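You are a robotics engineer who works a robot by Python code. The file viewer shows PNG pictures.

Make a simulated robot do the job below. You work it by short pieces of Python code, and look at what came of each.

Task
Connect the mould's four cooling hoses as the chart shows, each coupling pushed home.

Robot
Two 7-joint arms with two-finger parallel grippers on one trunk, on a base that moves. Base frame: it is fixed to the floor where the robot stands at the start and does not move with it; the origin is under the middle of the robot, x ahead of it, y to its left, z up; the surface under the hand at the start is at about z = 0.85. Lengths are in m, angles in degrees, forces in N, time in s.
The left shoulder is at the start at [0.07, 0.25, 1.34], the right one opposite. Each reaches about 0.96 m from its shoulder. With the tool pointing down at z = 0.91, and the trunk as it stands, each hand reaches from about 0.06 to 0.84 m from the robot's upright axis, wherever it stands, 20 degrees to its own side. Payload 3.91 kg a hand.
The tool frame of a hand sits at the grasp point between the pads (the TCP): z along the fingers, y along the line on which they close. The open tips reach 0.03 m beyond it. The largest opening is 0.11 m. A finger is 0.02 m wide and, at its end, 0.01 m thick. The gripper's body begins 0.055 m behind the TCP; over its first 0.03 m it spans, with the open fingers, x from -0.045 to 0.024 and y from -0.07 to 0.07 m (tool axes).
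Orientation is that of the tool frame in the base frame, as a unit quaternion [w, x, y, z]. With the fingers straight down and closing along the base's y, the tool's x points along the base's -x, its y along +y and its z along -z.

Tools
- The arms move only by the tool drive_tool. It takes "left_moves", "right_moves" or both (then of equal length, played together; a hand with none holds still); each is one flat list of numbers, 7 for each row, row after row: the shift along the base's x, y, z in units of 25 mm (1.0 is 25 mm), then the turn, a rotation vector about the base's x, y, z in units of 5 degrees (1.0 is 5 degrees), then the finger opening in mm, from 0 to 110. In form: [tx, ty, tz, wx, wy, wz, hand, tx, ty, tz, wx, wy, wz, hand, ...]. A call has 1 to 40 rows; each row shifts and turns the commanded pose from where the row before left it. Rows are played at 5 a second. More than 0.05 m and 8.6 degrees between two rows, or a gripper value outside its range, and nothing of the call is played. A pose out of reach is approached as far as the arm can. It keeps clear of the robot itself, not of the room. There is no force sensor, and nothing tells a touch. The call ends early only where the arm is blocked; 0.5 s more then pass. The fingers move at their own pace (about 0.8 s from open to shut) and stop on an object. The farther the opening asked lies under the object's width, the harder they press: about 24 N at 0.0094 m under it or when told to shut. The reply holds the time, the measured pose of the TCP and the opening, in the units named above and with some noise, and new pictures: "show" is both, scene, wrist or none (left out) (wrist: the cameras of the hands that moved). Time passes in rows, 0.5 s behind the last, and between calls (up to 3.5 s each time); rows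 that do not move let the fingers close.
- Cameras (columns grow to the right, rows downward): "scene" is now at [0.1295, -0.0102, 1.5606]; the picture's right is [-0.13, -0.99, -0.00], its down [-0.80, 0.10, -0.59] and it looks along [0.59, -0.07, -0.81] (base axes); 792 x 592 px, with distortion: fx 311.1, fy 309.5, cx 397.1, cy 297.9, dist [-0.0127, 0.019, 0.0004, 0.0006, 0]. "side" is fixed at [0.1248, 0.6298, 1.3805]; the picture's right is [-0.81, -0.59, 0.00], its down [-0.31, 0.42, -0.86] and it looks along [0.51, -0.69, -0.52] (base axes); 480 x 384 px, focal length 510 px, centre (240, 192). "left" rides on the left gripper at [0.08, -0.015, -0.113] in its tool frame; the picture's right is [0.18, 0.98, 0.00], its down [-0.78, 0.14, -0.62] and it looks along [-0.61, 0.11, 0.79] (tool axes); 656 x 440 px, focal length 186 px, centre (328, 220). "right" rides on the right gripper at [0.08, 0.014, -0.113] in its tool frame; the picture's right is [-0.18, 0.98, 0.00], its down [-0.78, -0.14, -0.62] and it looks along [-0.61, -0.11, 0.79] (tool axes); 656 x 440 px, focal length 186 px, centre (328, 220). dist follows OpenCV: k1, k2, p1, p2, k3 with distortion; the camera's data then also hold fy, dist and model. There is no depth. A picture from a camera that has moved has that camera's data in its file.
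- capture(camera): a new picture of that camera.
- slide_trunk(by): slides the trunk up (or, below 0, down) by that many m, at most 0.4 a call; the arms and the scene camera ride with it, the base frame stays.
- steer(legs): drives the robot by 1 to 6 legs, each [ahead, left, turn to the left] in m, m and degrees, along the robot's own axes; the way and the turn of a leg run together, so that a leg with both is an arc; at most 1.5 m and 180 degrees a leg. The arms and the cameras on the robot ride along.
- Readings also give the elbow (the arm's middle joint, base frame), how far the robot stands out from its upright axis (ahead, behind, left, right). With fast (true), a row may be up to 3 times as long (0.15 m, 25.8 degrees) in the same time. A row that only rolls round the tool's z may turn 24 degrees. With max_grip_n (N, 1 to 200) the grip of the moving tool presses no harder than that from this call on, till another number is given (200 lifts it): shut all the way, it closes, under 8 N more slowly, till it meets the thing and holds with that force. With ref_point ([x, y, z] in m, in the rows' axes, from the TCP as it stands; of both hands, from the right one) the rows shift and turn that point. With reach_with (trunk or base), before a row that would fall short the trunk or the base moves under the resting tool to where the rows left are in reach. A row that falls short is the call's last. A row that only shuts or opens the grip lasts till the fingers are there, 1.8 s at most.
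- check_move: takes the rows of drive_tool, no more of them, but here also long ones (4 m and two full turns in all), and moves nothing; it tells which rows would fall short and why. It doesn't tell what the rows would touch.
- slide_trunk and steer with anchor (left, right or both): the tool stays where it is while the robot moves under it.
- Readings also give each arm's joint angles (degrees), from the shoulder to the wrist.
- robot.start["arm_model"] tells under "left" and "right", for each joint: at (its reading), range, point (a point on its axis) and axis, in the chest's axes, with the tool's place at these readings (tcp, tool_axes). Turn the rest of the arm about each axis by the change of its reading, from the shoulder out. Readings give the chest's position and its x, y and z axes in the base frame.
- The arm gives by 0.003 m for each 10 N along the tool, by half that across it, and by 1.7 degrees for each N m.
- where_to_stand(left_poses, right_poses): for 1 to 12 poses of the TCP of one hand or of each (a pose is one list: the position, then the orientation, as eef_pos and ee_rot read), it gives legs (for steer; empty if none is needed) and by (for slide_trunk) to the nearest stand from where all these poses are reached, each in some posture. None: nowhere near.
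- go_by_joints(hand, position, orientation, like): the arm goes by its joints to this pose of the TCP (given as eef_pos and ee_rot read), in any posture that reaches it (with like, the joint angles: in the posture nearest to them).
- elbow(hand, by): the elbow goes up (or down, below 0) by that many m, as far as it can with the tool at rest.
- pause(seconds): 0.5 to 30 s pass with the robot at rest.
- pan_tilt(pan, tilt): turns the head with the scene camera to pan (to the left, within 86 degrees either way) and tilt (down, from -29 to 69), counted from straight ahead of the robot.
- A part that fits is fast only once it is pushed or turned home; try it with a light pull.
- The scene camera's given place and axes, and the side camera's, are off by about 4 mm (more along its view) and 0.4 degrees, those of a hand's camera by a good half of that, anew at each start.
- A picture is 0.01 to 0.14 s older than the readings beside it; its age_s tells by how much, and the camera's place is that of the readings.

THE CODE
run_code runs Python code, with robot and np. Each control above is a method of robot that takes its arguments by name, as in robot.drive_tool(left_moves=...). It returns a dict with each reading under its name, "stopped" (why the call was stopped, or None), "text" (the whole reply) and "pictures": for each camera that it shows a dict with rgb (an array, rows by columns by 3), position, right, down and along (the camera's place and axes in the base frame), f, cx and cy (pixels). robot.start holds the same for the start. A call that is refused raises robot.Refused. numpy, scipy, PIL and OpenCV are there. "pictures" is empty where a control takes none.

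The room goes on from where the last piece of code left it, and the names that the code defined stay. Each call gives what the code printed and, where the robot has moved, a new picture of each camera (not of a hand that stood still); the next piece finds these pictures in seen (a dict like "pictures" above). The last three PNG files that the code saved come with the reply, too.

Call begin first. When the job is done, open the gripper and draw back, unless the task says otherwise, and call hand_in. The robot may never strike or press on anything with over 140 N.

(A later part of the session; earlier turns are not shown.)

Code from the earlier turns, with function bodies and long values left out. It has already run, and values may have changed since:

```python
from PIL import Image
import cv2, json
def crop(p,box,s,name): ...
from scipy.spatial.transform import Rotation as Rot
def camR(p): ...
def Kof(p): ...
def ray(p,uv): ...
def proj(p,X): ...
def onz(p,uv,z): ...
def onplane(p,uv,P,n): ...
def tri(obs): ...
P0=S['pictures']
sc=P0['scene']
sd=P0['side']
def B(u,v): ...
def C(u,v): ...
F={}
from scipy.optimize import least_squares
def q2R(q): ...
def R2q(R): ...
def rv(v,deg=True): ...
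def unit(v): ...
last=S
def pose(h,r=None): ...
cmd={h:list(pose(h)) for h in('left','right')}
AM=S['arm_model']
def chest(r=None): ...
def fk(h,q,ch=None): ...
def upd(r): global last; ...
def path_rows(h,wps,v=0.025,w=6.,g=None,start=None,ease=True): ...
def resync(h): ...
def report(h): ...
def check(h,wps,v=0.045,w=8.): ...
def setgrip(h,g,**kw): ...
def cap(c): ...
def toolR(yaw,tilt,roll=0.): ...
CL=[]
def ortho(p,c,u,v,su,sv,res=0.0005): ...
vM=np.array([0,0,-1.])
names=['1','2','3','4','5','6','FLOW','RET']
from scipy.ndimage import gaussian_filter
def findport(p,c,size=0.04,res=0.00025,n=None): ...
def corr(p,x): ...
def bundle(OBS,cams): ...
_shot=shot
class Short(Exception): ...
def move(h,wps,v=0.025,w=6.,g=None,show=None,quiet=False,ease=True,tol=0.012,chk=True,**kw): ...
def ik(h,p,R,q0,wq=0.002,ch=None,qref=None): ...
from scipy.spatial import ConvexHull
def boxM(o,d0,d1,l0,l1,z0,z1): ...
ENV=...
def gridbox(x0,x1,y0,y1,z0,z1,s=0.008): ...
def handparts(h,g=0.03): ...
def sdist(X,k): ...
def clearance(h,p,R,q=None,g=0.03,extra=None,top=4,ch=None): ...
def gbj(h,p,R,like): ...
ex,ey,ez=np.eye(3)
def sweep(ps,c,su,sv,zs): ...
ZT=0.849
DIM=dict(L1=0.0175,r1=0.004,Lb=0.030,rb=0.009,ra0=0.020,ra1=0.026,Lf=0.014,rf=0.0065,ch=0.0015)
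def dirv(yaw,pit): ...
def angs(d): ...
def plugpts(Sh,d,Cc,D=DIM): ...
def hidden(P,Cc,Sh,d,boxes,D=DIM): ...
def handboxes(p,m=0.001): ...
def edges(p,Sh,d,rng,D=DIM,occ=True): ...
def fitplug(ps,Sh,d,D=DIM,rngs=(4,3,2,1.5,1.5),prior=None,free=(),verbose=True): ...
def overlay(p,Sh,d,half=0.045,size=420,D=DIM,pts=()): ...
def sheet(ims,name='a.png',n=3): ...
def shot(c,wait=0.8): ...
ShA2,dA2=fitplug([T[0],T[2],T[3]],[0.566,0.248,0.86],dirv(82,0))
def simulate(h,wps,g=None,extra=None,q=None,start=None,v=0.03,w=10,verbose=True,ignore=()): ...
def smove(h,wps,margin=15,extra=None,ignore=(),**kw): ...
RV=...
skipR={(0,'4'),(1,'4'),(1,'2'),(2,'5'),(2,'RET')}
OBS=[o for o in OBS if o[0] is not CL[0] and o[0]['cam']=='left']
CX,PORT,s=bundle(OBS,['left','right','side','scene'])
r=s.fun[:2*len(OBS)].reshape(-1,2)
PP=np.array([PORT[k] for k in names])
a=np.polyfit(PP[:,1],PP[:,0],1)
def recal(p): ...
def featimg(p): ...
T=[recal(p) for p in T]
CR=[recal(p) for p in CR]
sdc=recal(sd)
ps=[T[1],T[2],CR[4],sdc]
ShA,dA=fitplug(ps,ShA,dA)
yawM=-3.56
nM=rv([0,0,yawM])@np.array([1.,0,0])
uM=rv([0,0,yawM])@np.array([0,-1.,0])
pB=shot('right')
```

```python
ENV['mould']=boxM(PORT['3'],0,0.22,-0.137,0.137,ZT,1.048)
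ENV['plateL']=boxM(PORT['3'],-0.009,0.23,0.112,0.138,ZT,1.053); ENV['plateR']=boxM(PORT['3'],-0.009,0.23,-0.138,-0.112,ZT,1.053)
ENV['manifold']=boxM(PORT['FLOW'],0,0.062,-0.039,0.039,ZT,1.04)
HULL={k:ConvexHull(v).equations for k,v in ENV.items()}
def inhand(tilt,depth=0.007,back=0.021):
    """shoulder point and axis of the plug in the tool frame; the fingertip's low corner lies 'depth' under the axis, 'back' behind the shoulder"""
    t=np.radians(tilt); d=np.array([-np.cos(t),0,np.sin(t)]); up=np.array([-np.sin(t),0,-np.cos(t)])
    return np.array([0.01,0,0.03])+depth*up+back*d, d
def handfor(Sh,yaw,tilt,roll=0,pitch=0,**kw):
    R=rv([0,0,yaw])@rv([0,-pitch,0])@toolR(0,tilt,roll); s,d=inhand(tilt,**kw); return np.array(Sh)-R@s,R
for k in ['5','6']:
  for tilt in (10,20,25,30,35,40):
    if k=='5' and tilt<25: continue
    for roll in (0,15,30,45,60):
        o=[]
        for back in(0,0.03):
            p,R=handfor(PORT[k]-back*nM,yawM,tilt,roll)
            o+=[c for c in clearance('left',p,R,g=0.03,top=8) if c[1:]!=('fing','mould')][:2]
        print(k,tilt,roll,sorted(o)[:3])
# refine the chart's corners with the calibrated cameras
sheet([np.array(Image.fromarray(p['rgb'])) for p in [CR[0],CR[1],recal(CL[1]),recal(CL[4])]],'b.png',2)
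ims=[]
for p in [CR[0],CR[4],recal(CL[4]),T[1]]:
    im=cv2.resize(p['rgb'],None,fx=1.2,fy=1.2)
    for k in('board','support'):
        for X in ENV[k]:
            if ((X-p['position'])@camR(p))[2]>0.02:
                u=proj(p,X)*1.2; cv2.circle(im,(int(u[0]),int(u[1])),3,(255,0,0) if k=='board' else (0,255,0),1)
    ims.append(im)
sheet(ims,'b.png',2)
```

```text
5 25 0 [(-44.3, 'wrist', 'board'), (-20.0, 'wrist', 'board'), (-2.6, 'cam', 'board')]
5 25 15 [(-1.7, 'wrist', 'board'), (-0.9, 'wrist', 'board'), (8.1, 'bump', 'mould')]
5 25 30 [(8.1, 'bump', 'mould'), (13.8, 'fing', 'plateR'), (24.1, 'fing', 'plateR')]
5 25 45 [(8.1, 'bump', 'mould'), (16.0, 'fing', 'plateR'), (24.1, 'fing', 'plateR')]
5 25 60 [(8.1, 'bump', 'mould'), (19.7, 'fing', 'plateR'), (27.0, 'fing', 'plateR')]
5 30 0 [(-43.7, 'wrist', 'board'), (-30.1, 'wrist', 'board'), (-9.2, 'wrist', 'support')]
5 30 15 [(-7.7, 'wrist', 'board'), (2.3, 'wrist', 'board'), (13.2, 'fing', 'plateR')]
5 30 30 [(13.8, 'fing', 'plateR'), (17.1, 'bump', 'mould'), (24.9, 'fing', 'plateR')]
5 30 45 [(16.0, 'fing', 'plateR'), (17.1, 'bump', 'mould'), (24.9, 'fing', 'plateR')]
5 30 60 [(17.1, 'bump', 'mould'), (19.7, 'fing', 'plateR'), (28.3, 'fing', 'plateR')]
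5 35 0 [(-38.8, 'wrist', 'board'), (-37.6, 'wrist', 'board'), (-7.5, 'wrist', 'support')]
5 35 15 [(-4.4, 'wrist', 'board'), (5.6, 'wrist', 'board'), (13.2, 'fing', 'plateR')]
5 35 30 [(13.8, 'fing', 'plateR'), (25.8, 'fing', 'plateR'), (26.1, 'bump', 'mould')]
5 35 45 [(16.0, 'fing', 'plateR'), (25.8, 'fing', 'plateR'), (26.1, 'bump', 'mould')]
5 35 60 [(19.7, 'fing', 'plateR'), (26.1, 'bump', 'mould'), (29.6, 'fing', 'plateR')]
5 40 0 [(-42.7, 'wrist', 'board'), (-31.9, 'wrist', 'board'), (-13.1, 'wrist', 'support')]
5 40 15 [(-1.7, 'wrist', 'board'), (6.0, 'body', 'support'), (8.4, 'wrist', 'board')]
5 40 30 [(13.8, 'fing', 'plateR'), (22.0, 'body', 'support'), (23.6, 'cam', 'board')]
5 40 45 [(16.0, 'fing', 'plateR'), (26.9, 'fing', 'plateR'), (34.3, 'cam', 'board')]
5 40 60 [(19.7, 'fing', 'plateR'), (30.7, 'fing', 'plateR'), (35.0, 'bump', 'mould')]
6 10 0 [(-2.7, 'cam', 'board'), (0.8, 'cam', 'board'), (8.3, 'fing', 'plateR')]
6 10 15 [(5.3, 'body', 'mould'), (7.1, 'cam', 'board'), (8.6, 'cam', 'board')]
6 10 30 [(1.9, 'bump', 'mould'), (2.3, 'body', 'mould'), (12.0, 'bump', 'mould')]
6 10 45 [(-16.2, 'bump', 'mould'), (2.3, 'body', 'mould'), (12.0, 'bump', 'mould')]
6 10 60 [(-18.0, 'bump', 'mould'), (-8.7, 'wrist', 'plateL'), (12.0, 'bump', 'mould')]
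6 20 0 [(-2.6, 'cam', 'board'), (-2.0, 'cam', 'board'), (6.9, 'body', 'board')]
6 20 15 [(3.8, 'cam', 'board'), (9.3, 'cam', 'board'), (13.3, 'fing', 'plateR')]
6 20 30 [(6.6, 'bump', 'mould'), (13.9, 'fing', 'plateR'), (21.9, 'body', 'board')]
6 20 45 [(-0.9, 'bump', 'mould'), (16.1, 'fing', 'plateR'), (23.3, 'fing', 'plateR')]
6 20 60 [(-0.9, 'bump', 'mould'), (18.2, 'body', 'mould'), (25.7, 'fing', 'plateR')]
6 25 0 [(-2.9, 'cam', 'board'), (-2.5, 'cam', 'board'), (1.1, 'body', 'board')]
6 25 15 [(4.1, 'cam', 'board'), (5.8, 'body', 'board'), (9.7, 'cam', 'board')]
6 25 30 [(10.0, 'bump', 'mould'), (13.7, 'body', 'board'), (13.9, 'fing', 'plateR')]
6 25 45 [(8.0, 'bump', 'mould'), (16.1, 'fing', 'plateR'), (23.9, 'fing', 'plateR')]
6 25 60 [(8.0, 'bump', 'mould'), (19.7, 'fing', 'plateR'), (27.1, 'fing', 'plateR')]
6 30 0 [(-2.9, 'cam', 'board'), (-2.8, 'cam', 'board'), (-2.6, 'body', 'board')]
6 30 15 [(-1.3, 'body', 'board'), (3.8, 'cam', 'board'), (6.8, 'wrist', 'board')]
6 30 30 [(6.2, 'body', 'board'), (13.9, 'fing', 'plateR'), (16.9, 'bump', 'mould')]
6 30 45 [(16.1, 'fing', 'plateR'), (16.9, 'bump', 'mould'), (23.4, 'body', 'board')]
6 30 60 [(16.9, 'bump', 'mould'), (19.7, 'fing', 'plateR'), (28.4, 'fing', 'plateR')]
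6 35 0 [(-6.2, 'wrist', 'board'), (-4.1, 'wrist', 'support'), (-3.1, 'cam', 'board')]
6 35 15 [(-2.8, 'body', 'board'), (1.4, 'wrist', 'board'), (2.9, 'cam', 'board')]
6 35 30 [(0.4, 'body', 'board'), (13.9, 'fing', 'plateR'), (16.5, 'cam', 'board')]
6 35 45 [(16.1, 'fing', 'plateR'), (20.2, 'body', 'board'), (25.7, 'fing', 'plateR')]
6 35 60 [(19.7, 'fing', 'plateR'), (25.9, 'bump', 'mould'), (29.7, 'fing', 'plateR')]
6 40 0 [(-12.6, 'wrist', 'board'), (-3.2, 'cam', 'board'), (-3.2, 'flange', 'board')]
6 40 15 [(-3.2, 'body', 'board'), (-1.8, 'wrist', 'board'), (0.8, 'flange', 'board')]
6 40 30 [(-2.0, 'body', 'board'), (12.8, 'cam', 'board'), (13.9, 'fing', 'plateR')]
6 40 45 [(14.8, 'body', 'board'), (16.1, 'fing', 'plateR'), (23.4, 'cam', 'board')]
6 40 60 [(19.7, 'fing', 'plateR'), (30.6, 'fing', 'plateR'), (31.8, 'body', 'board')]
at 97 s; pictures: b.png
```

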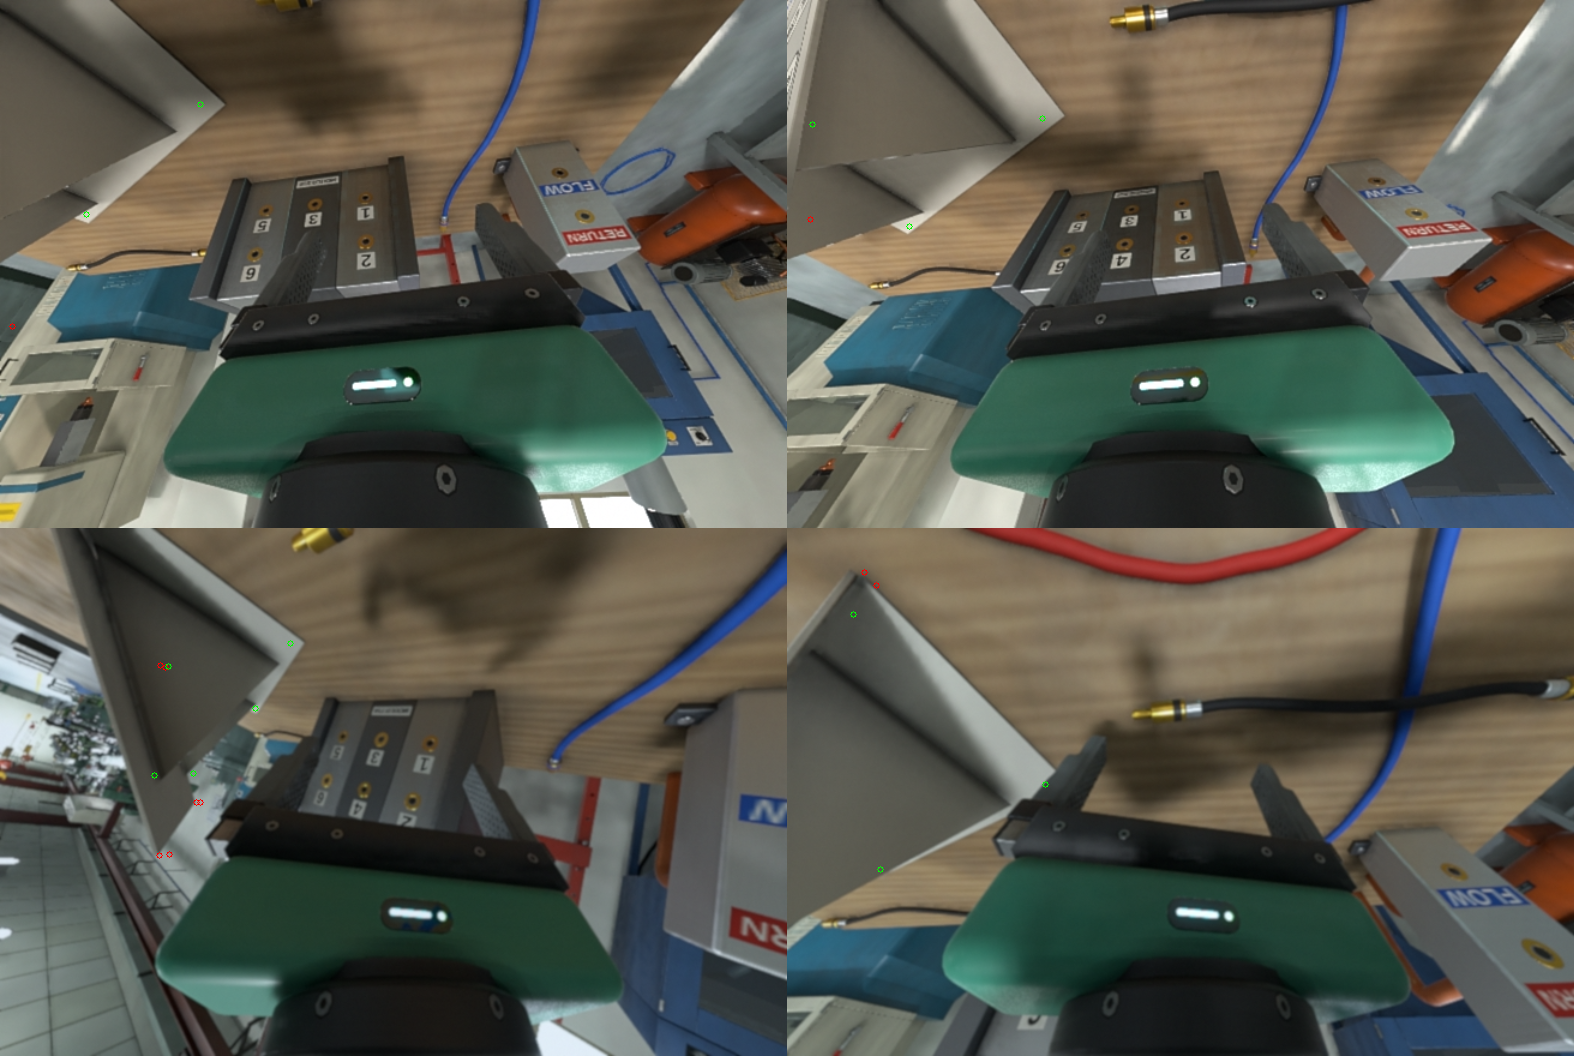

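```python
def swivel(h,p,R,dch=(0,0,0),q0=None,qs=(-60,-80,-100,-120),pr=True,ch=None):
    c,Rc=ch or chest(); ch=(c+np.array(dch,float),Rc); lo,hi=np.array(AM[h]['range']).T; out=[]
    q=np.array(q0 if q0 is not None else [75,25,-95,100,-110,60,-100],float)
    for q3 in qs:
        def f(x):
            qq=np.r_[x[:2],q3,x[2:]]; P,Q,_=fk(h,qq,ch); return np.r_[(P-p)*100,Rot.from_matrix(Q@R.T).as_rotvec()*20]
        s=least_squares(f,np.delete(q,2)); qq=np.r_[s.x[:2],q3,s.x[2:]]
        m=min((qq-lo).min(),(hi-qq).min()); out.append((qq,m,np.linalg.norm(s.fun)))
        if pr: print('   ',qq.round(0),'margin',round(m),'err',round(np.linalg.norm(s.fun),2),'elbow',fk(h,qq,ch)[2][3].round(2))
    return out
ShA,dA=fitplug(ps,ShA,dirv(-96,7))
pk=handfor(ShA,-96.3,33,pitch=7,depth=0.008); ins=handfor(PORT['5'],yawM,33,45)
for dch in [(0,0,0),(0,0,-0.15),(0,-0.2,0),(0,-0.2,-0.15),(0,0.1,-0.15)]:
    print(dch,'pick'); swivel('left',*pk,dch); print(' insert'); swivel('left',*ins,dch)
```

```text
Sh [ 0.525  -0.1123  0.8628] yaw,pitch [-96.    6.2] n [50, 50, 51, 40] rms 0.45 sd [0.07 0.14 0.22 0.31 0.59] {}
(0, 0, 0) pick
    [  36.   14.  -60.   82. -113.   63. -230.] margin -58 err 0.0 elbow [0.31 0.33 1.03]
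    [  49.   18.  -80.   82. -100.   49. -225.] margin -53 err 0.0 elbow [0.37 0.36 1.1 ]
    [  63.   18. -100.   82.  -86.   36. -224.] margin -52 err 0.0 elbow [0.41 0.36 1.16]
    [  76.   14. -120.   82.  -64.   22. -231.] margin -59 err 0.0 elbow [0.45 0.33 1.24]
 insert
    [  43.   -7.  -60.   60. -150.   36. -115.] margin 14 err 0.0 elbow [0.35 0.19 1.06]
    [  54.   -3.  -80.   60. -145.   30.  -96.] margin 19 err 0.0 elbow [0.39 0.21 1.11]
    [  65.   -3. -100.   60. -146.   23.  -73.] margin 18 err 0.0 elbow [0.43 0.21 1.17]
    [  76.   -7. -120.   60. -156.   16.  -41.] margin 8 err 0.0 elbow [0.45 0.19 1.24]
(0, 0, -0.15) pick
    [  48.   17.  -60.   97. -108.   72. -214.] margin -42 err 0.0 elbow [0.36 0.35 0.94]
    [  63.   22.  -80.   97.  -96.   56. -210.] margin -38 err 0.0 elbow [0.41 0.39 1.02]
    [  78.   22. -100.   97.  -83.   41. -211.] margin -39 err 0.0 elbow [0.44 0.39 1.11]
    [  94.   17. -120.   97.  -62.   25. -220.] margin -48 err 0.0 elbow [0.46 0.35 1.21]
 insert
    [  53.   -3.  -60.   75. -147.   52. -106.] margin 17 err 0.0 elbow [0.39 0.21 0.96]
    [  67.    1.  -80.   75. -138.   43.  -89.] margin 24 err 0.0 elbow [0.44 0.24 1.04]
    [  81.    1. -100.   75. -134.   32.  -71.] margin 24 err 0.0 elbow [0.46 0.24 1.13]
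    [  94.   -3. -120.   75. -137.   21.  -46.] margin 20 err 0.0 elbow [0.47 0.21 1.21]
(0, -0.2, 0) pick
    [  36.   38.  -60.   91.  -95.   61. -244.] margin -72 err 0.0 elbow [0.27 0.28 1.09]
    [  49.   42.  -80.   91.  -84.   49. -244.] margin -72 err 0.0 elbow [0.31 0.3  1.14]
    [  63.   42. -100.   91.  -71.   38. -247.] margin -75 err 0.0 elbow [0.35 0.3  1.2 ]
    [  76.   38. -120.   91.  -52.   28. -257.] margin -85 err 0.0 elbow [0.38 0.28 1.26]
 insert
    [  41.   20.  -60.   82. -134.   36. -121.] margin 30 err 0.0 elbow [0.33 0.17 1.06]
    [  53.   24.  -80.   82. -135.   27. -104.] margin 29 err 0.0 elbow [0.37 0.2  1.12]
    [  66.   24. -100.   82. -144.   18.  -78.] margin 20 err 0.0 elbow [0.41 0.2  1.19]
    [  79.   20. -120.   82. -175.   13.  -31.] margin -11 err 0.0 elbow [0.44 0.17 1.26]
(0, -0.2, -0.15) pick
    [  48.   44.  -60.  105.  -89.   67. -229.] margin -57 err 0.0 elbow [0.3  0.32 1.  ]
    [  63.   48.  -80.  105.  -80.   56. -231.] margin -59 err 0.0 elbow [0.32 0.34 1.07]
    [  78.   48. -100.  105.  -70.   45. -234.] margin -62 err 0.0 elbow [0.34 0.34 1.13]
    [  93.   44. -120.  105.  -55.   35. -243.] margin -71 err 0.0 elbow [0.37 0.32 1.2 ]
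 insert
    [  52.   24.  -60.   95. -131.   50. -110.] margin 33 err 0.0 elbow [0.37 0.2  0.97]
    [  66.   28.  -80.   95. -128.   39.  -97.] margin 36 err 0.0 elbow [0.4  0.22 1.05]
    [  81.   28. -100.   95. -130.   28.  -80.] margin 34 err 0.0 elbow [0.43 0.22 1.13]
    [  95.   24. -120.   95. -144.   17.  -52.] margin 20 err 0.0 elbow [0.44 0.2  1.22]
(0, 0.1, -0.15) pick
    [  48.    3.  -60.   86. -115.   73. -212.] margin -40 err 0.0 elbow [0.37 0.36 0.93]
    [  63.    9.  -80.   86. -101.   57. -206.] margin -34 err 0.0 elbow [0.43 0.39 1.01]
    [  78.    9. -100.   86.  -85.   40. -205.] margin -33 err 0.0 elbow [0.46 0.39 1.11]
    [  93.    3. -120.   86.  -59.   24. -216.] margin -44 err 0.0 elbow [0.47 0.36 1.21]
 insert
    [  56.  -18.  -60.   57. -150.   48. -106.] margin 5 err 0.0 elbow [0.39 0.21 0.99]
    [  68.  -14.  -80.   57. -138.   40.  -91.] margin 9 err 0.0 elbow [0.43 0.24 1.05]
    [  80.  -14. -100.   57. -128.   31.  -76.] margin 9 err 0.0 elbow [0.45 0.24 1.12]
    [  91.  -18. -120.   57. -120.   20.  -60.] margin 5 err 0.0 elbow [0.45 0.21 1.19]
at 97 s; pictures: none, as the robot has not moved
```

```python
ZT=0.8507
ENV['table']=np.array([[x,y,z] for x,y in[(0.336,0.33),(0.262,-0.865),(0.875,-0.89),(0.962,0.29)] for z in(0.80,ZT)]); HULL={k:ConvexHull(v).equations for k,v in ENV.items()}
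smove('right',[(np.array([0.52,-0.42,1.27]),toolR(0,25))],margin=25)
r=upd(robot.slide_trunk(by=-0.06)); resync('left'); resync('right'); print(last['chest position'],last['right_eef_pos'],clearance('right',*pose('right'),last['right_joint angles'],0.11))
P,R=np.array([0.52,0.10,1.15]),toolR(-90,30)
q,e=ik('left',P,R,[65,30,-85,105,80,-60,-40]); print(q,e)
gbj('left',P,R,q)
pk=handfor(ShA,-96.0,33,pitch=6.5,depth=0.0078); print(pk[0],clearance('left',*pk,g=0.04))
simulate('left',[(pk[0]+[0,0.02,0.10],pk[1]),pk],g=0.04)
```

```text
right pos [ 0.5173 -0.4196  1.2712] err mm [-2.7  0.4  1.2] deg [ 0.02 -0.41 -0.11] grip 0.1099 q [93.8, 81.0, -77.4, 121.6, -97.6, 84.2, -139.2]
   planned clearance 69.6 now [(110.8, 'fing', 'board'), (117.1, 'fing', 'support')]
[0.005, 0.0005, 1.2826] [0.5183, -0.4181, 1.2112] [(78.7, 'fing', 'board'), (86.0, 'fing', 'support'), (138.8, 'body', 'board'), (138.8, 'bump', 'board')]
[ 80.3511  45.1921 -73.1493 113.8049  99.2935 -74.1152 -23.0408] 0.0003521338332643864
left pos [0.5197 0.0993 1.1495] err mm [-0.3 -0.7 -0.5] deg [-0.08  0.08 -0.02] grip 0.1097 q [81.1, 45.8, -73.1, 114.6, 99.9, -74.1, -22.7]
[ 0.5283 -0.0812  0.8821] [(1.9, 'fing', 'table'), (52.1, 'cam', 'table'), (58.6, 'body', 'table'), (90.7, 'bump', 'table')]
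  sim [ 0.528 -0.061  0.982] q [ 66.  26. -81.  99.  87. -56. -30.] ikerr 0.0 [(101.9, ('fing', 'table')), (106.5, ('body', 'plateL')), (115.5, ('body', 'mould'))]
  sim [ 0.528 -0.081  0.882] q [ 59.  21. -85.  90.  83. -49. -36.] ikerr 0.0 [(1.9, ('fing', 'table')), (52.1, ('cam', 'table')), (58.6, ('body', 'table'))]
at 106 s; pictures: scene, right, left, side
```

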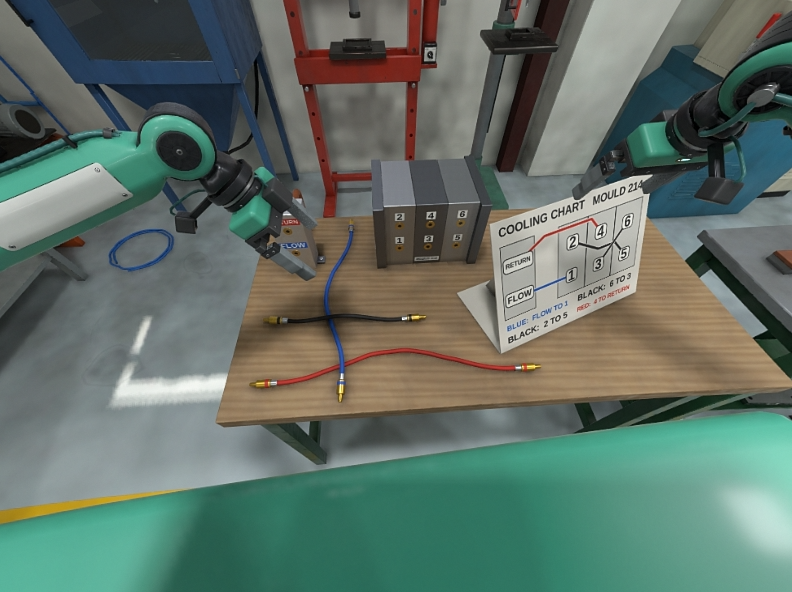

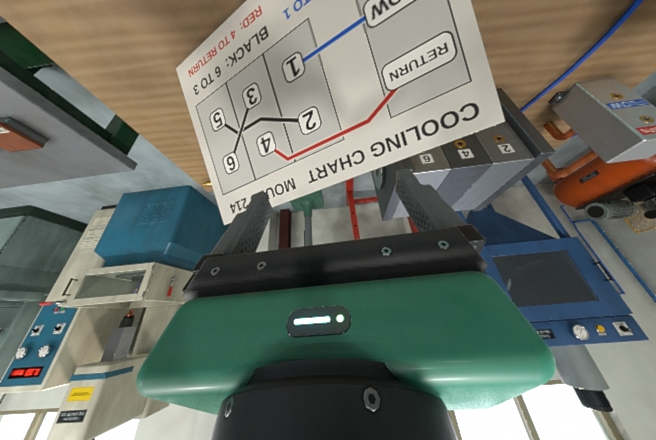

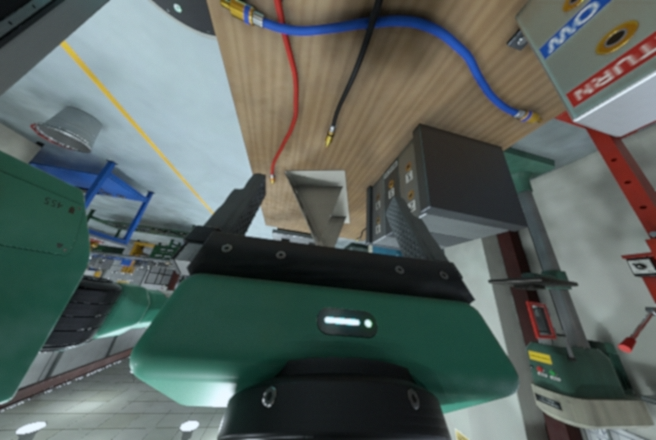

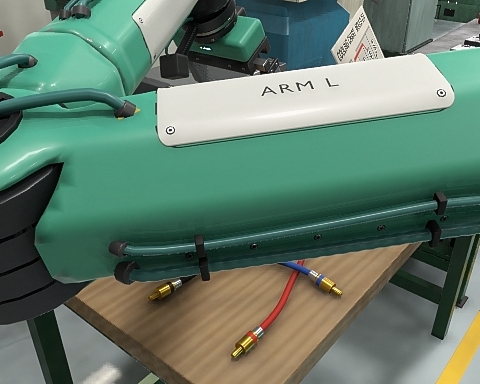

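```python
def fine(h,p,R,n=2,tol=0.0004,wait=0.6,**kw):
    """move, then trim the commanded pose until the measured one is on target (free air only)"""
    off=BIAS[h]
    move(h,(np.array(p)+off,R),quiet=True,**kw)
    for i in range(n+1):
        upd(robot.pause(seconds=wait)); e=np.array(p)-pose(h)[0]
        if np.linalg.norm(e)<tol or i==n or np.linalg.norm(e)>0.005: break
        move(h,(cmd[h][0]+e,R),quiet=True,chk=False)
    BIAS[h]=np.clip(cmd[h][0]-pose(h)[0],-0.003,0.003)
    print(h,'fine: resid mm',(e*1000).round(2),'bias',(BIAS[h]*1000).round(1),'deg',np.degrees(Rot.from_matrix(pose(h)[1]@R.T).as_rotvec()).round(2),'q',last[h+'_joint angles'])
BIAS={'left':np.zeros(3),'right':np.zeros(3)}
smove('left',[(pk[0]+[0,0.02,0.10],pk[1])],g=40)
fine('left',pk[0]+[0,0,0.03],pk[1])
p1=shot('left',0.5)
S1,d1=fitplug([p1]+ps,ShA,dA)
sheet([overlay(p1,ShA,dA,size=600,half=0.06)])
```

```text
left pos [ 0.5271 -0.0612  0.9829] err mm [-1.2 -0.   0.8] deg [ 0.18 -0.17  0.03] grip 0.0405 q [64.6, 25.9, -80.0, 100.3, 85.0, -56.8, -29.1]
   planned clearance 101.9 now [(102.6, 'fing', 'table'), (108.0, 'body', 'plateL')]
left fine: resid mm [ 0.09  0.54 -0.27] bias [0.1 0.6 0. ] deg [ 0.18 -0.17  0.03] q [59.4, 22.1, -82.9, 93.6, 81.5, -52.1, -33.0]
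Sh [ 0.5251 -0.1124  0.8624] yaw,pitch [-96.1   6. ] n [36, 50, 49, 51, 39] rms 0.44 sd [0.06 0.12 0.19 0.28 0.47] {}
at 114 s; pictures: scene, left, side, a.png
```

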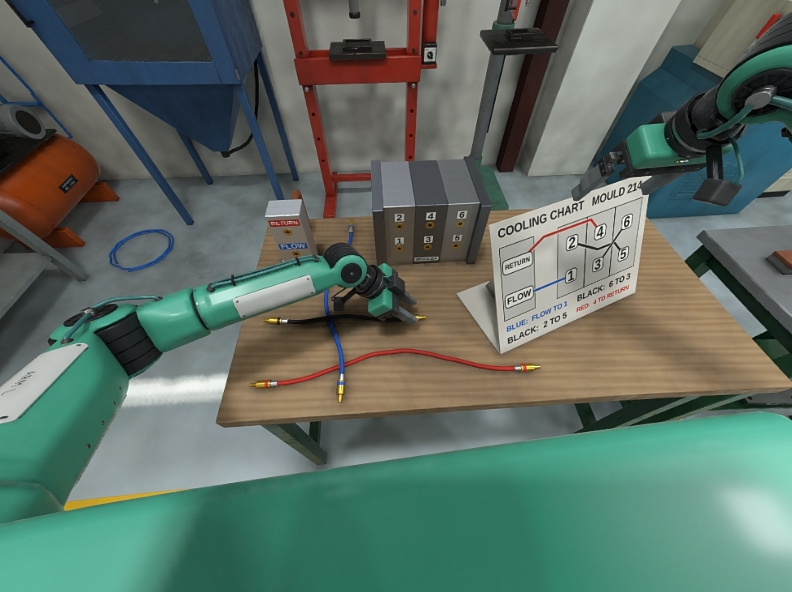

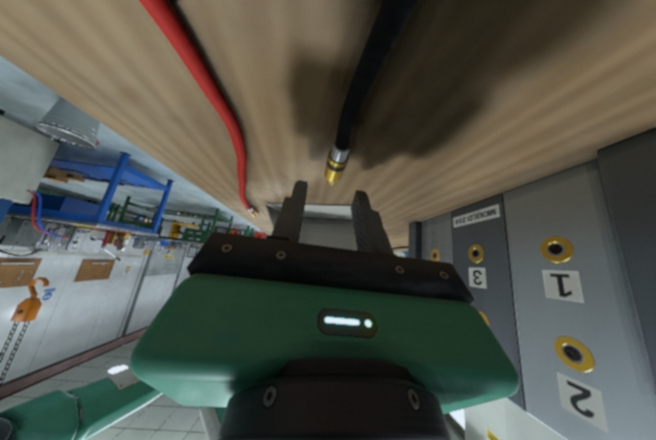

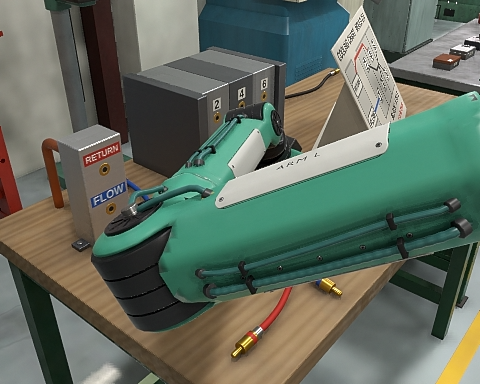

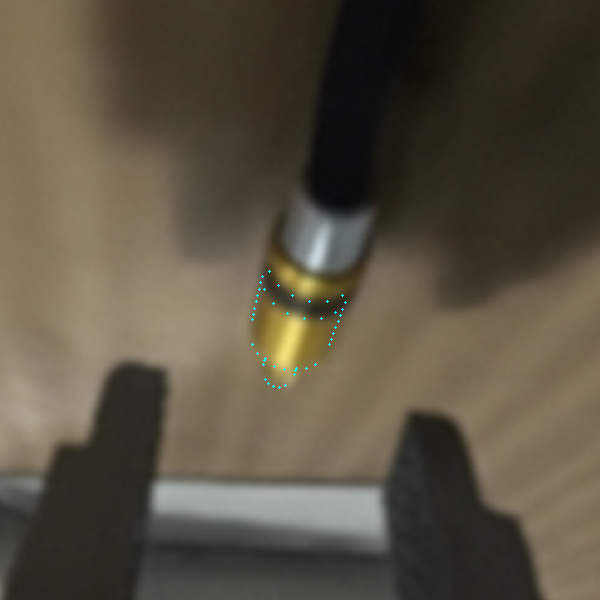

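```python
fine('left',pk[0],pk[1],v=0.008,n=1)
p2=shot('left',0.5)
setgrip('left',0); p3=shot('left',0.8); print(last['left_gripper_width']); report('left')
sheet([overlay(p2,ShA,dA,size=600,half=0.05),overlay(p3,ShA,dA,size=600,half=0.05)])
```

```text
left fine: resid mm [-1.01  1.54 -0.47] bias [-0.1  0.4  0.7] deg [ 0.18 -0.17  0.03] q [57.1, 21.2, -83.4, 90.7, 80.9, -50.4, -35.7]
left grip 0.0169
0.0169
left pos [ 0.5283 -0.0819  0.8813] err mm [-0.9  0.4 -2. ] deg [ 0.26 -0.1   0.  ] grip 0.0169 q [57.1, 21.2, -83.4, 90.7, 80.9, -50.5, -35.7]
at 120 s; pictures: scene, left, side, a.png
```

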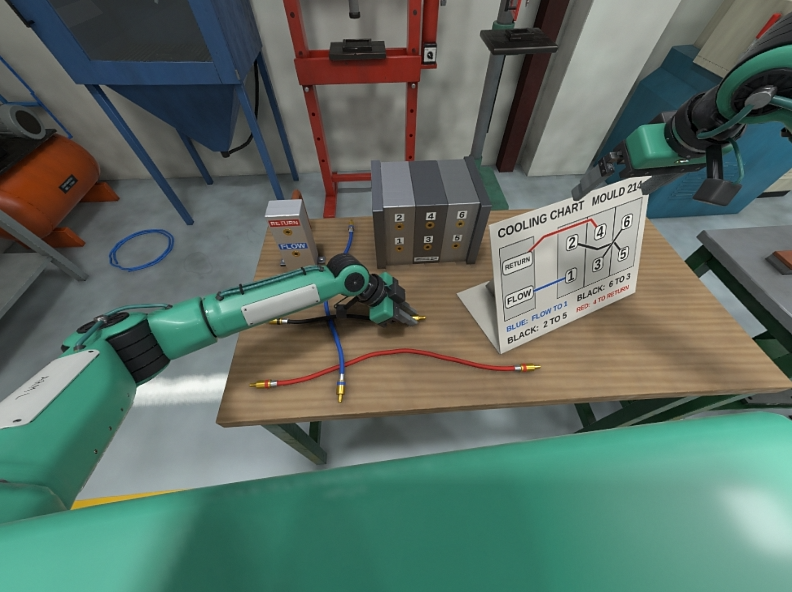

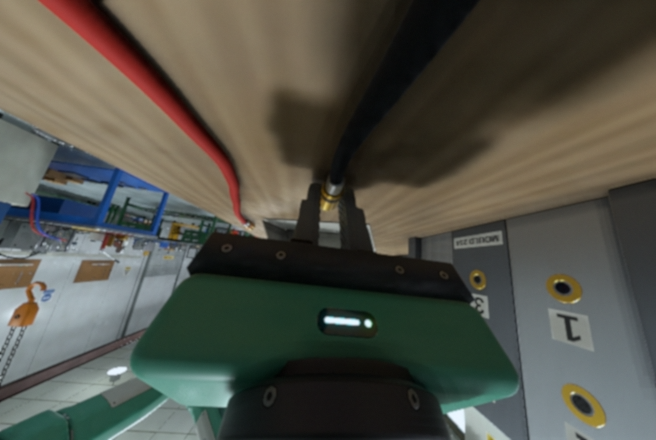

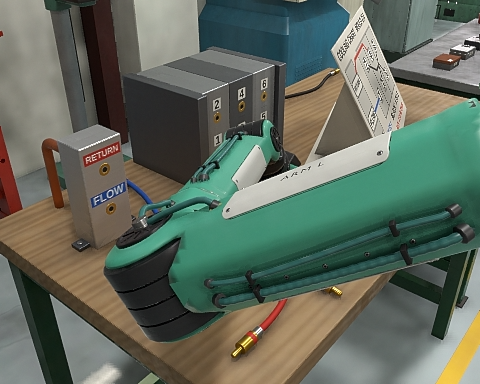

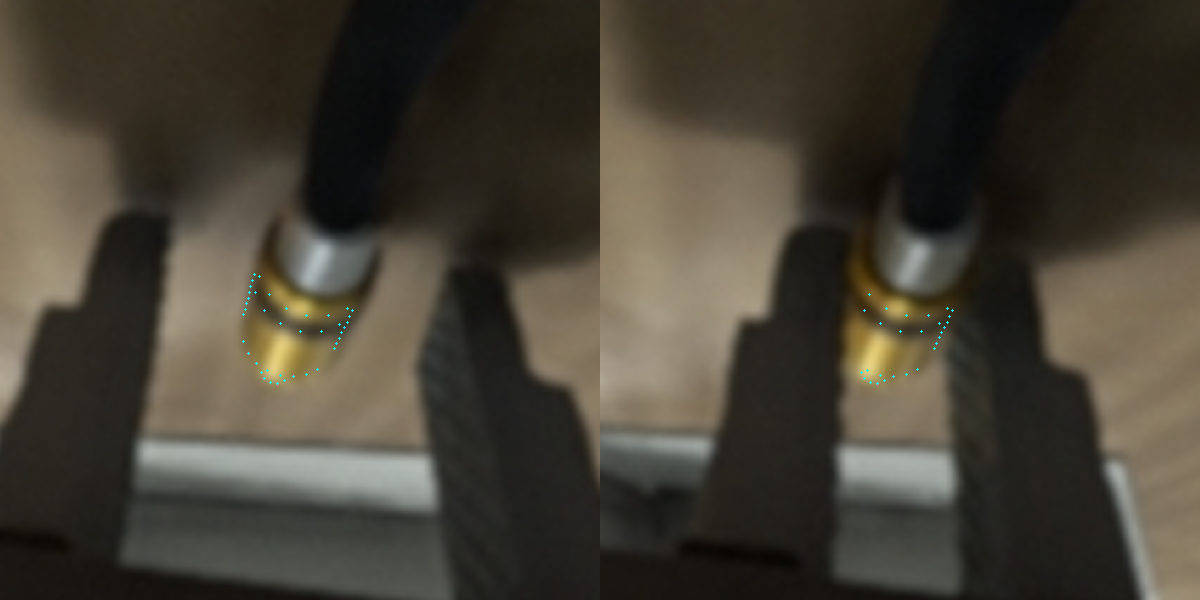

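```python
P,R=pose('left'); IH=(R.T@(S1-P),R.T@d1); print(IH,inhand(33,0.0078))
def held(p,h,IH): P,R=p[h+'_pose']; return P+R@IH[0],R@IH[1]
ims=[overlay(p3,*held(p3,'left',IH),size=400,half=0.04)]
for dz in (0.03,0.07):
    move('left',(cmd['left'][0]+[0,0,dz],None),v=0.012); p4=shot('left',0.8); ims.append(overlay(p4,*held(p4,'left',IH),size=400,half=0.04))
sheet(ims)
```

```text
(array([-0.0118, -0.    ,  0.034 ]), array([-0.8369, -0.0016,  0.5474])) (array([-0.0119,  0.    ,  0.0349]), array([-0.8387,  0.    ,  0.5446]))
left pos [ 0.5305 -0.0825  0.9132] err mm [ 1.3 -0.2 -0.1] deg [ 0.29 -0.13 -0.07] grip 0.0169 q [59.8, 21.9, -83.1, 93.3, 81.9, -52.1, -33.0]
left pos [ 0.529  -0.0831  0.9827] err mm [-0.2 -0.8 -0.6] deg [ 0.26 -0.1   0.  ] grip 0.0169 q [64.8, 22.8, -80.6, 98.1, 84.1, -56.5, -28.0]
at 124 s; pictures: scene, left, side, a.png
```

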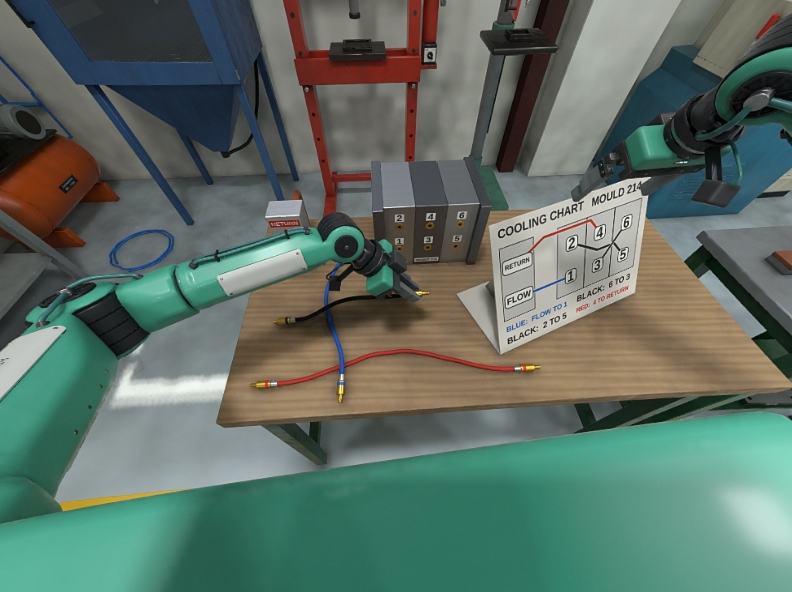

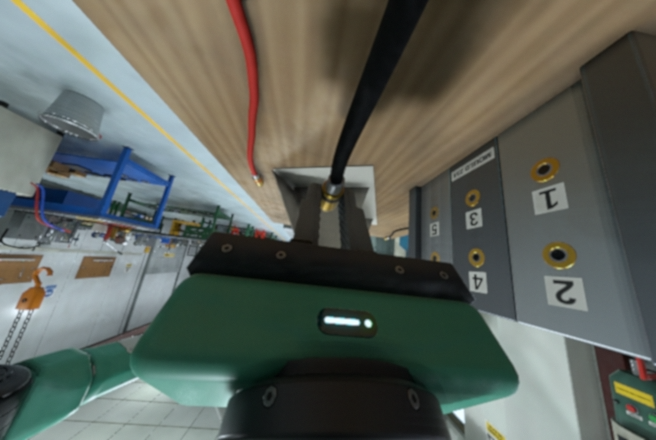

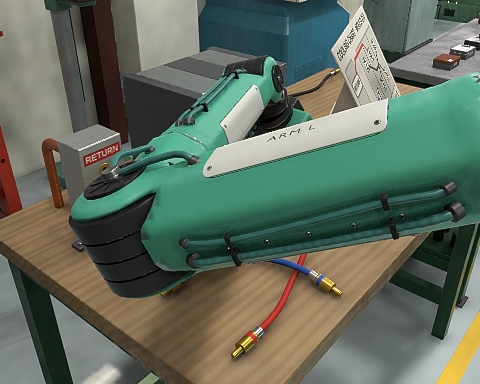

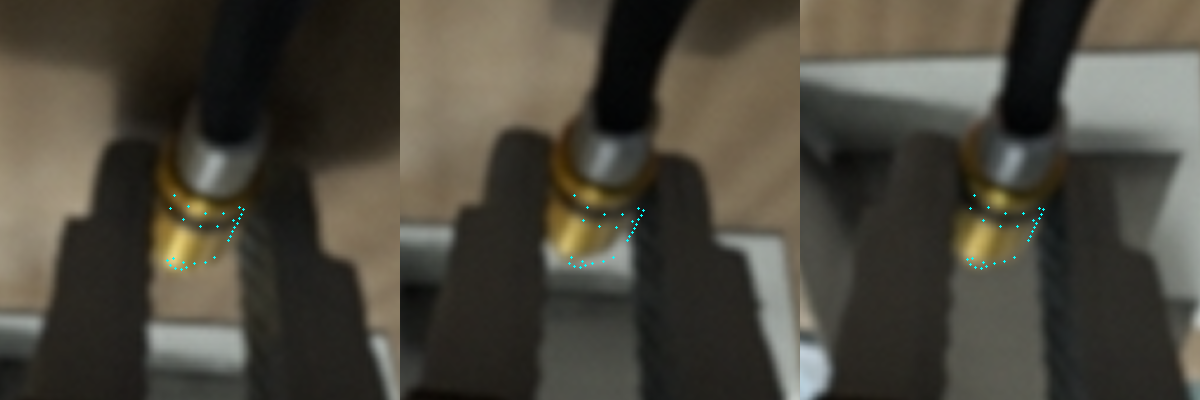

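```python
MOUNT={}
for h in('left','right'):
    upd(robot.pause(seconds=1.0)); p=robot.capture(camera=h)['pictures'][h]; P,R=pose(h)
    MOUNT[h]=(R.T@(p['position']-P),R.T@camR(p)); print(h,MOUNT[h])
def shot(c,wait=0.8):
    p=_shot(c,wait); p['left_g']=last['left_gripper_width']; p['right_g']=last['right_gripper_width']
    if c in MOUNT:
        R=camR(p)@MOUNT[c][1].T; p[c+'_pose']=(p['position']-R@MOUNT[c][0],R)
    p['raw']=dict(p)
    return corr(p,CX[c]) if c in CX else p
def plugpose(Sh,yaw,roll=0,pitch=0,IH_=None):
    """hand pose that puts the held plug's shoulder at Sh with the given heading"""
    s,d=IH_ or IH; d=unit(d); yv=unit(np.array([0,1.,0])-d[1]*d); Lc=np.array([d,yv,np.cross(d,yv)]).T
    W=rv([0,0,yaw])@rv([0,-pitch,0])@rv([-roll,0,0]); R=W@Lc.T
    return np.array(Sh)-R@s,R
wp=[plugpose([0.57,-0.12,0.96],-60,10),plugpose([0.61,-0.13,0.96],-25,25)]
simulate('left',wp+[plugpose(PORT['5']-0.05*nM+[0,0.04,0.02],yawM,45),plugpose(PORT['5']-0.03*nM,yawM,45),plugpose(PORT['5'],yawM,45)],g=0.03)
smove('left',wp,v=0.015,w=5)
for i in range(8):
    r=upd(robot.pause(seconds=0.5)); print(r['clock'],((pose('left')[0]-cmd['left'][0])*1000).round(1),r['chest position'],r['chest axes'][2])
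```

```text
left (array([ 0.0798, -0.0162, -0.1127]), array([[ 0.1791, -0.776 , -0.6048],
       [ 0.9838,  0.1413,  0.1101],
       [ 0.    , -0.6147,  0.7888]]))
right (array([ 0.0798,  0.0146, -0.114 ]), array([[-0.1788, -0.7749, -0.6062],
       [ 0.9839, -0.1406, -0.1105],
       [ 0.0004, -0.6162,  0.7876]]))
  sim [ 0.559 -0.093  0.982] q [ 64.  19. -80.  97.  66. -59.  18.] ikerr 0.0 [(86.5, ('body', 'plateL')), (95.5, ('body', 'mould')), (96.9, ('fing', 'table'))]
  sim [ 0.588 -0.11   0.98 ] q [ 56.  16. -72.  97.  47. -60.  58.] ikerr 0.0 [(85.5, ('body', 'plateL')), (85.9, ('fing', 'plateL')), (86.5, ('bump', 'plateL'))]
  sim [ 0.625 -0.179  0.951] q [ 45.   5. -64.  85.  28. -49.  80.] ikerr 0.0 [(53.0, ('body', 'board')), (56.4, ('fing', 'mould')), (58.7, ('fing', 'plateR'))]
  sim [ 0.645 -0.22   0.931] q [ 47.  -1. -65.  74.  28. -44.  78.] ikerr 0.0 [(24.9, ('fing', 'plateR')), (33.9, ('fing', 'mould')), (41.5, ('cam', 'board'))]
  sim [ 0.675 -0.222  0.931] q [ 49.  -3. -65.  67.  32. -41.  74.] ikerr 0.0 [(3.9, ('fing', 'mould')), (14.9, ('fing', 'plateR')), (22.3, ('bump', 'mould'))]
left pos [ 0.5875 -0.1098  0.9788] err mm [-0.6 -0.3 -1.1] deg [ 0.1  -0.17  0.25] grip 0.0169 q [57.6, 16.6, -73.9, 97.8, 47.0, -60.0, 59.6]
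   planned clearance 85.5 now [(87.4, 'bump', 'plateL'), (88.6, 'fing', 'plateL')]
131.0 [-0.2 -0.2 -1.5] [0.0045, -0.0032, 1.2809] [0.0034, -0.0016, 1.0]
131.5 [-0.3 -0.3 -1.4] [0.0045, -0.0032, 1.2809] [0.0034, -0.0016, 1.0]
132.0 [-0.3 -0.3 -1.4] [0.0045, -0.0032, 1.2809] [0.0034, -0.0016, 1.0]
132.5 [-0.3 -0.3 -1.5] [0.0045, -0.0031, 1.2809] [0.0034, -0.0016, 1.0]
133.0 [-0.3 -0.3 -1.5] [0.0045, -0.0031, 1.2809] [0.0034, -0.0016, 1.0]
133.5 [-0.3 -0.3 -1.5] [0.0045, -0.0031, 1.2809] [0.0034, -0.0016, 1.0]
134.0 [-0.3 -0.3 -1.5] [0.0045, -0.0032, 1.2809] [0.0034, -0.0016, 1.0]
134.5 [-0.3 -0.3 -1.5] [0.0045, -0.0032, 1.2809] [0.0034, -0.0016, 1.0]
at 135 s; pictures: scene, left, side
```

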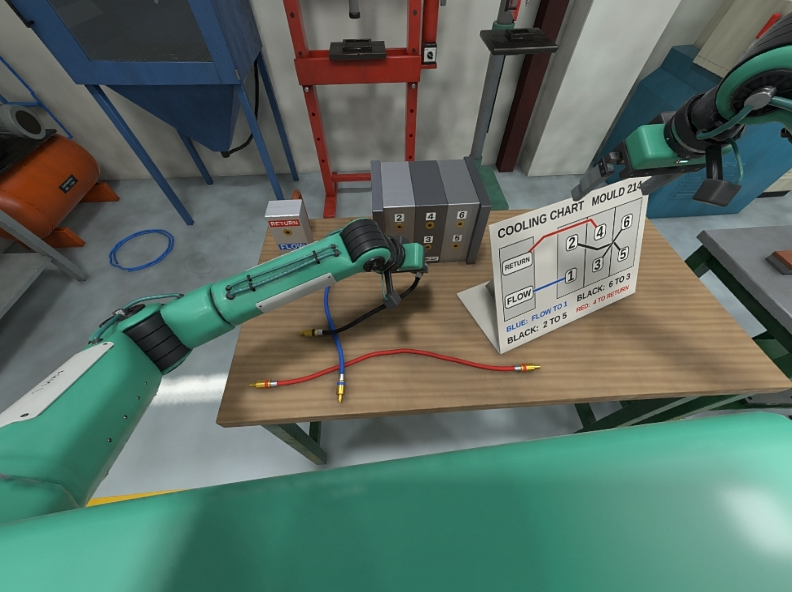

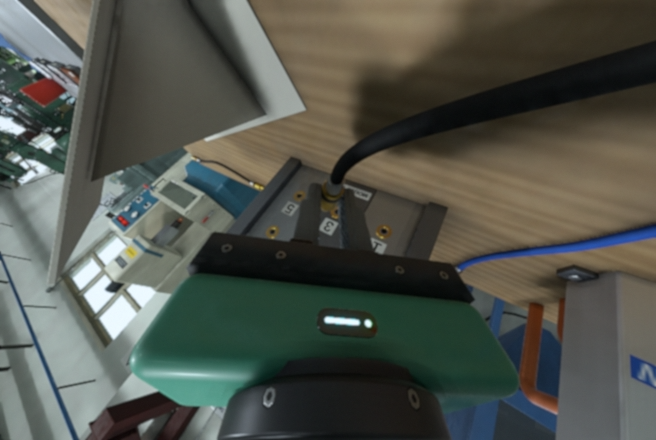

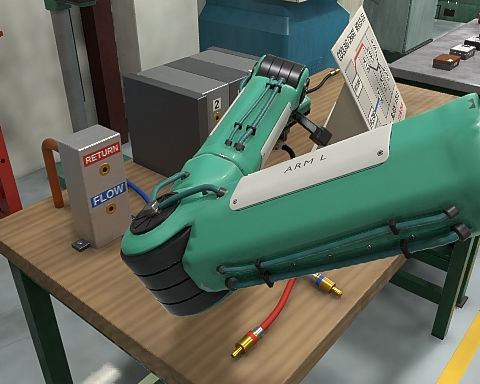

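```python
for h,L in(('left',[p['raw'] if 'raw' in p else p for p in CL[3:]+T+[p1,p2,p3,p4]]),('right',[p['raw'] for p in CR+[pB]])):
    A=[];Q=[]
    for p in L:
        P,R=p[h+'_pose']; A.append(R.T@(p['position']-P)); Q.append(R.T@camR(p))
    A=np.array(A); m=Rot.from_matrix(Q).mean(); print(h,(A*1000).round(1).T,A.mean(0),A.std(0)); print(np.degrees((Rot.from_matrix(Q)*m.inv()).as_rotvec()).std(0))
    MOUNT[h]=(A.mean(0),m.as_matrix())
print(MOUNT)
```

```text
left [[  81.8   79.7   81.2   81.3   82.3   81.4   82.8   80.5   80.    81.6   80.2   79.1   79.8]
 [ -14.7  -16.5  -15.1  -16.5  -15.7  -14.9  -16.1  -15.3  -15.2  -16.3  -17.1  -16.   -16.2]
 [-113.7 -112.3 -112.7 -114.6 -112.9 -113.1 -114.  -113.8 -113.8 -113.2 -113.3 -114.1 -112.7]] [ 0.0809 -0.0158 -0.1134] [0.0011 0.0007 0.0006]
[0.0541 0.0624 0.0643]
right [[  79.2   80.4   80.2   80.7   79.9   79.5]
 [  14.1   13.4   14.6   12.9   13.6   14.5]
 [-114.  -112.2 -114.7 -112.6 -112.8 -113.8]] [ 0.08    0.0139 -0.1134] [0.0005 0.0006 0.0009]
[0.0854 0.0856 0.0462]
{'left': (array([ 0.0809, -0.0158, -0.1134]), array([[ 0.1781, -0.7757, -0.6054],
       [ 0.984 ,  0.1405,  0.1093],
       [ 0.0003, -0.6152,  0.7883]])), 'right': (array([ 0.08  ,  0.0139, -0.1134]), array([[-0.1779, -0.7755, -0.6058],
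       [ 0.984 , -0.1407, -0.1089],
       [-0.0008, -0.6155,  0.7881]]))}
at 135 s; pictures: none, as the robot has not moved
```

```python
def campose2hand(p):
    raw=p['raw']; c=p['cam']; R=camR(raw)@MOUNT[c][1].T; return raw['position']-R@MOUNT[c][0],R
p3['left_pose']=campose2hand(p3); p2['left_pose']=campose2hand(p2); p1['left_pose']=campose2hand(p1)
S1,d1=fitplug([p1,p2]+ps,ShA,dA)
P,R=p3['left_pose']; IH=(R.T@(S1-P),R.T@d1); print(IH)
def blocked(p,X,extra=()):
    t=np.linspace(0.002,0.995,160); Y=X+t[:,None]*(p['position']-X)
    for (P,R,lo,hi) in handboxes(p,0.0015):
        L=(Y-P)@R
        if ((L>lo)&(L<hi)).all(1).any(): return True
    return False
def locate(p,skip=(),verbose=True,sig=0.0007):
    """shift the camera (and its hand) so that the ports seen agree with their known places"""
    ob=[]
    for k in names:
        if k in skip or k in DONE or ((PORT[k]-p['position'])@camR(p))[2]<0.05: continue
        if any(blocked(p,PORT[k]+0.011*(np.cos(a)*uM+np.sin(a)*vM)) for a in np.arange(0,6.2,0.785)): continue
        o=findport(p,PORT[k])
        if o and o[1]>0.88 and np.hypot(*o[2][:2])<4: ob.append((k,o[0],o[2][:2]))
    def f(x):
        q=dict(p); q['position']=p['position']+x/1000
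        return np.concatenate([(proj(q,PORT[k])-uv)/0.15 for k,uv,_ in ob]+[x/1000/sig])
    x=least_squares(f,np.zeros(3),loss='soft_l1').x
    if verbose: print('  locate',{k:tuple(float(a) for a in o.round(1)) for k,_,o in ob},'shift',x.round(2),'res',np.abs(f(x)[:-3]*0.15).max().round(2) if ob else None)
    q=dict(p); q['position']=p['position']+x/1000; c=p['cam']; q[c+'_pose']=(p[c+'_pose'][0]+x/1000,p[c+'_pose'][1]); return q
DONE=set()
def rel(Sh,d,k):
    tip=Sh+DIM['L1']*d; e=tip-PORT[k]; return np.array([e@nM,-e@uM,e[2]])*1000,angs(d)-[yawM,0]
smove('left',[plugpose(PORT['5']-0.055*nM+[0,0.04,0.02],yawM,45),plugpose(PORT['5']-0.03*nM,yawM,45)],v=0.012,w=4,margin=20)
p=locate(shot('left',1.0)); Sh,d=held(p,'left',IH); print('tip in, left, up (mm); yaw,pitch',rel(Sh,d,'5'))
sheet([overlay(p3,*held(p3,'left',IH),size=600,half=0.035),overlay(p,Sh,d,size=600,half=0.035,pts=[PORT['5']])])
```

```text
Sh [ 0.5251 -0.1123  0.8627] yaw,pitch [-96.3   5.9] n [37, 31, 50, 49, 51, 40] rms 0.44 sd [0.06 0.11 0.17 0.27 0.45] {}
(array([-0.0102, -0.    ,  0.0345]), array([-0.8352, -0.0057,  0.5499]))
left pos [ 0.6473 -0.2187  0.9322] err mm [ 1.   0.5 -0.1] deg [ 0.03  0.05 -0.12] grip 0.0169 q [48.3, -0.6, -67.4, 75.0, 28.0, -44.4, 80.8]
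   planned clearance 32.1 now [(27.0, 'fing', 'plateR'), (31.8, 'fing', 'mould')]
  locate {} shift [0. 0. 0.] res None
tip in, left, up (mm); yaw,pitch (array([-13.1846,   0.6492,   0.5151]), array([-0.0335, -0.0484]))
at 139 s; pictures: scene, left, side, a.png
```

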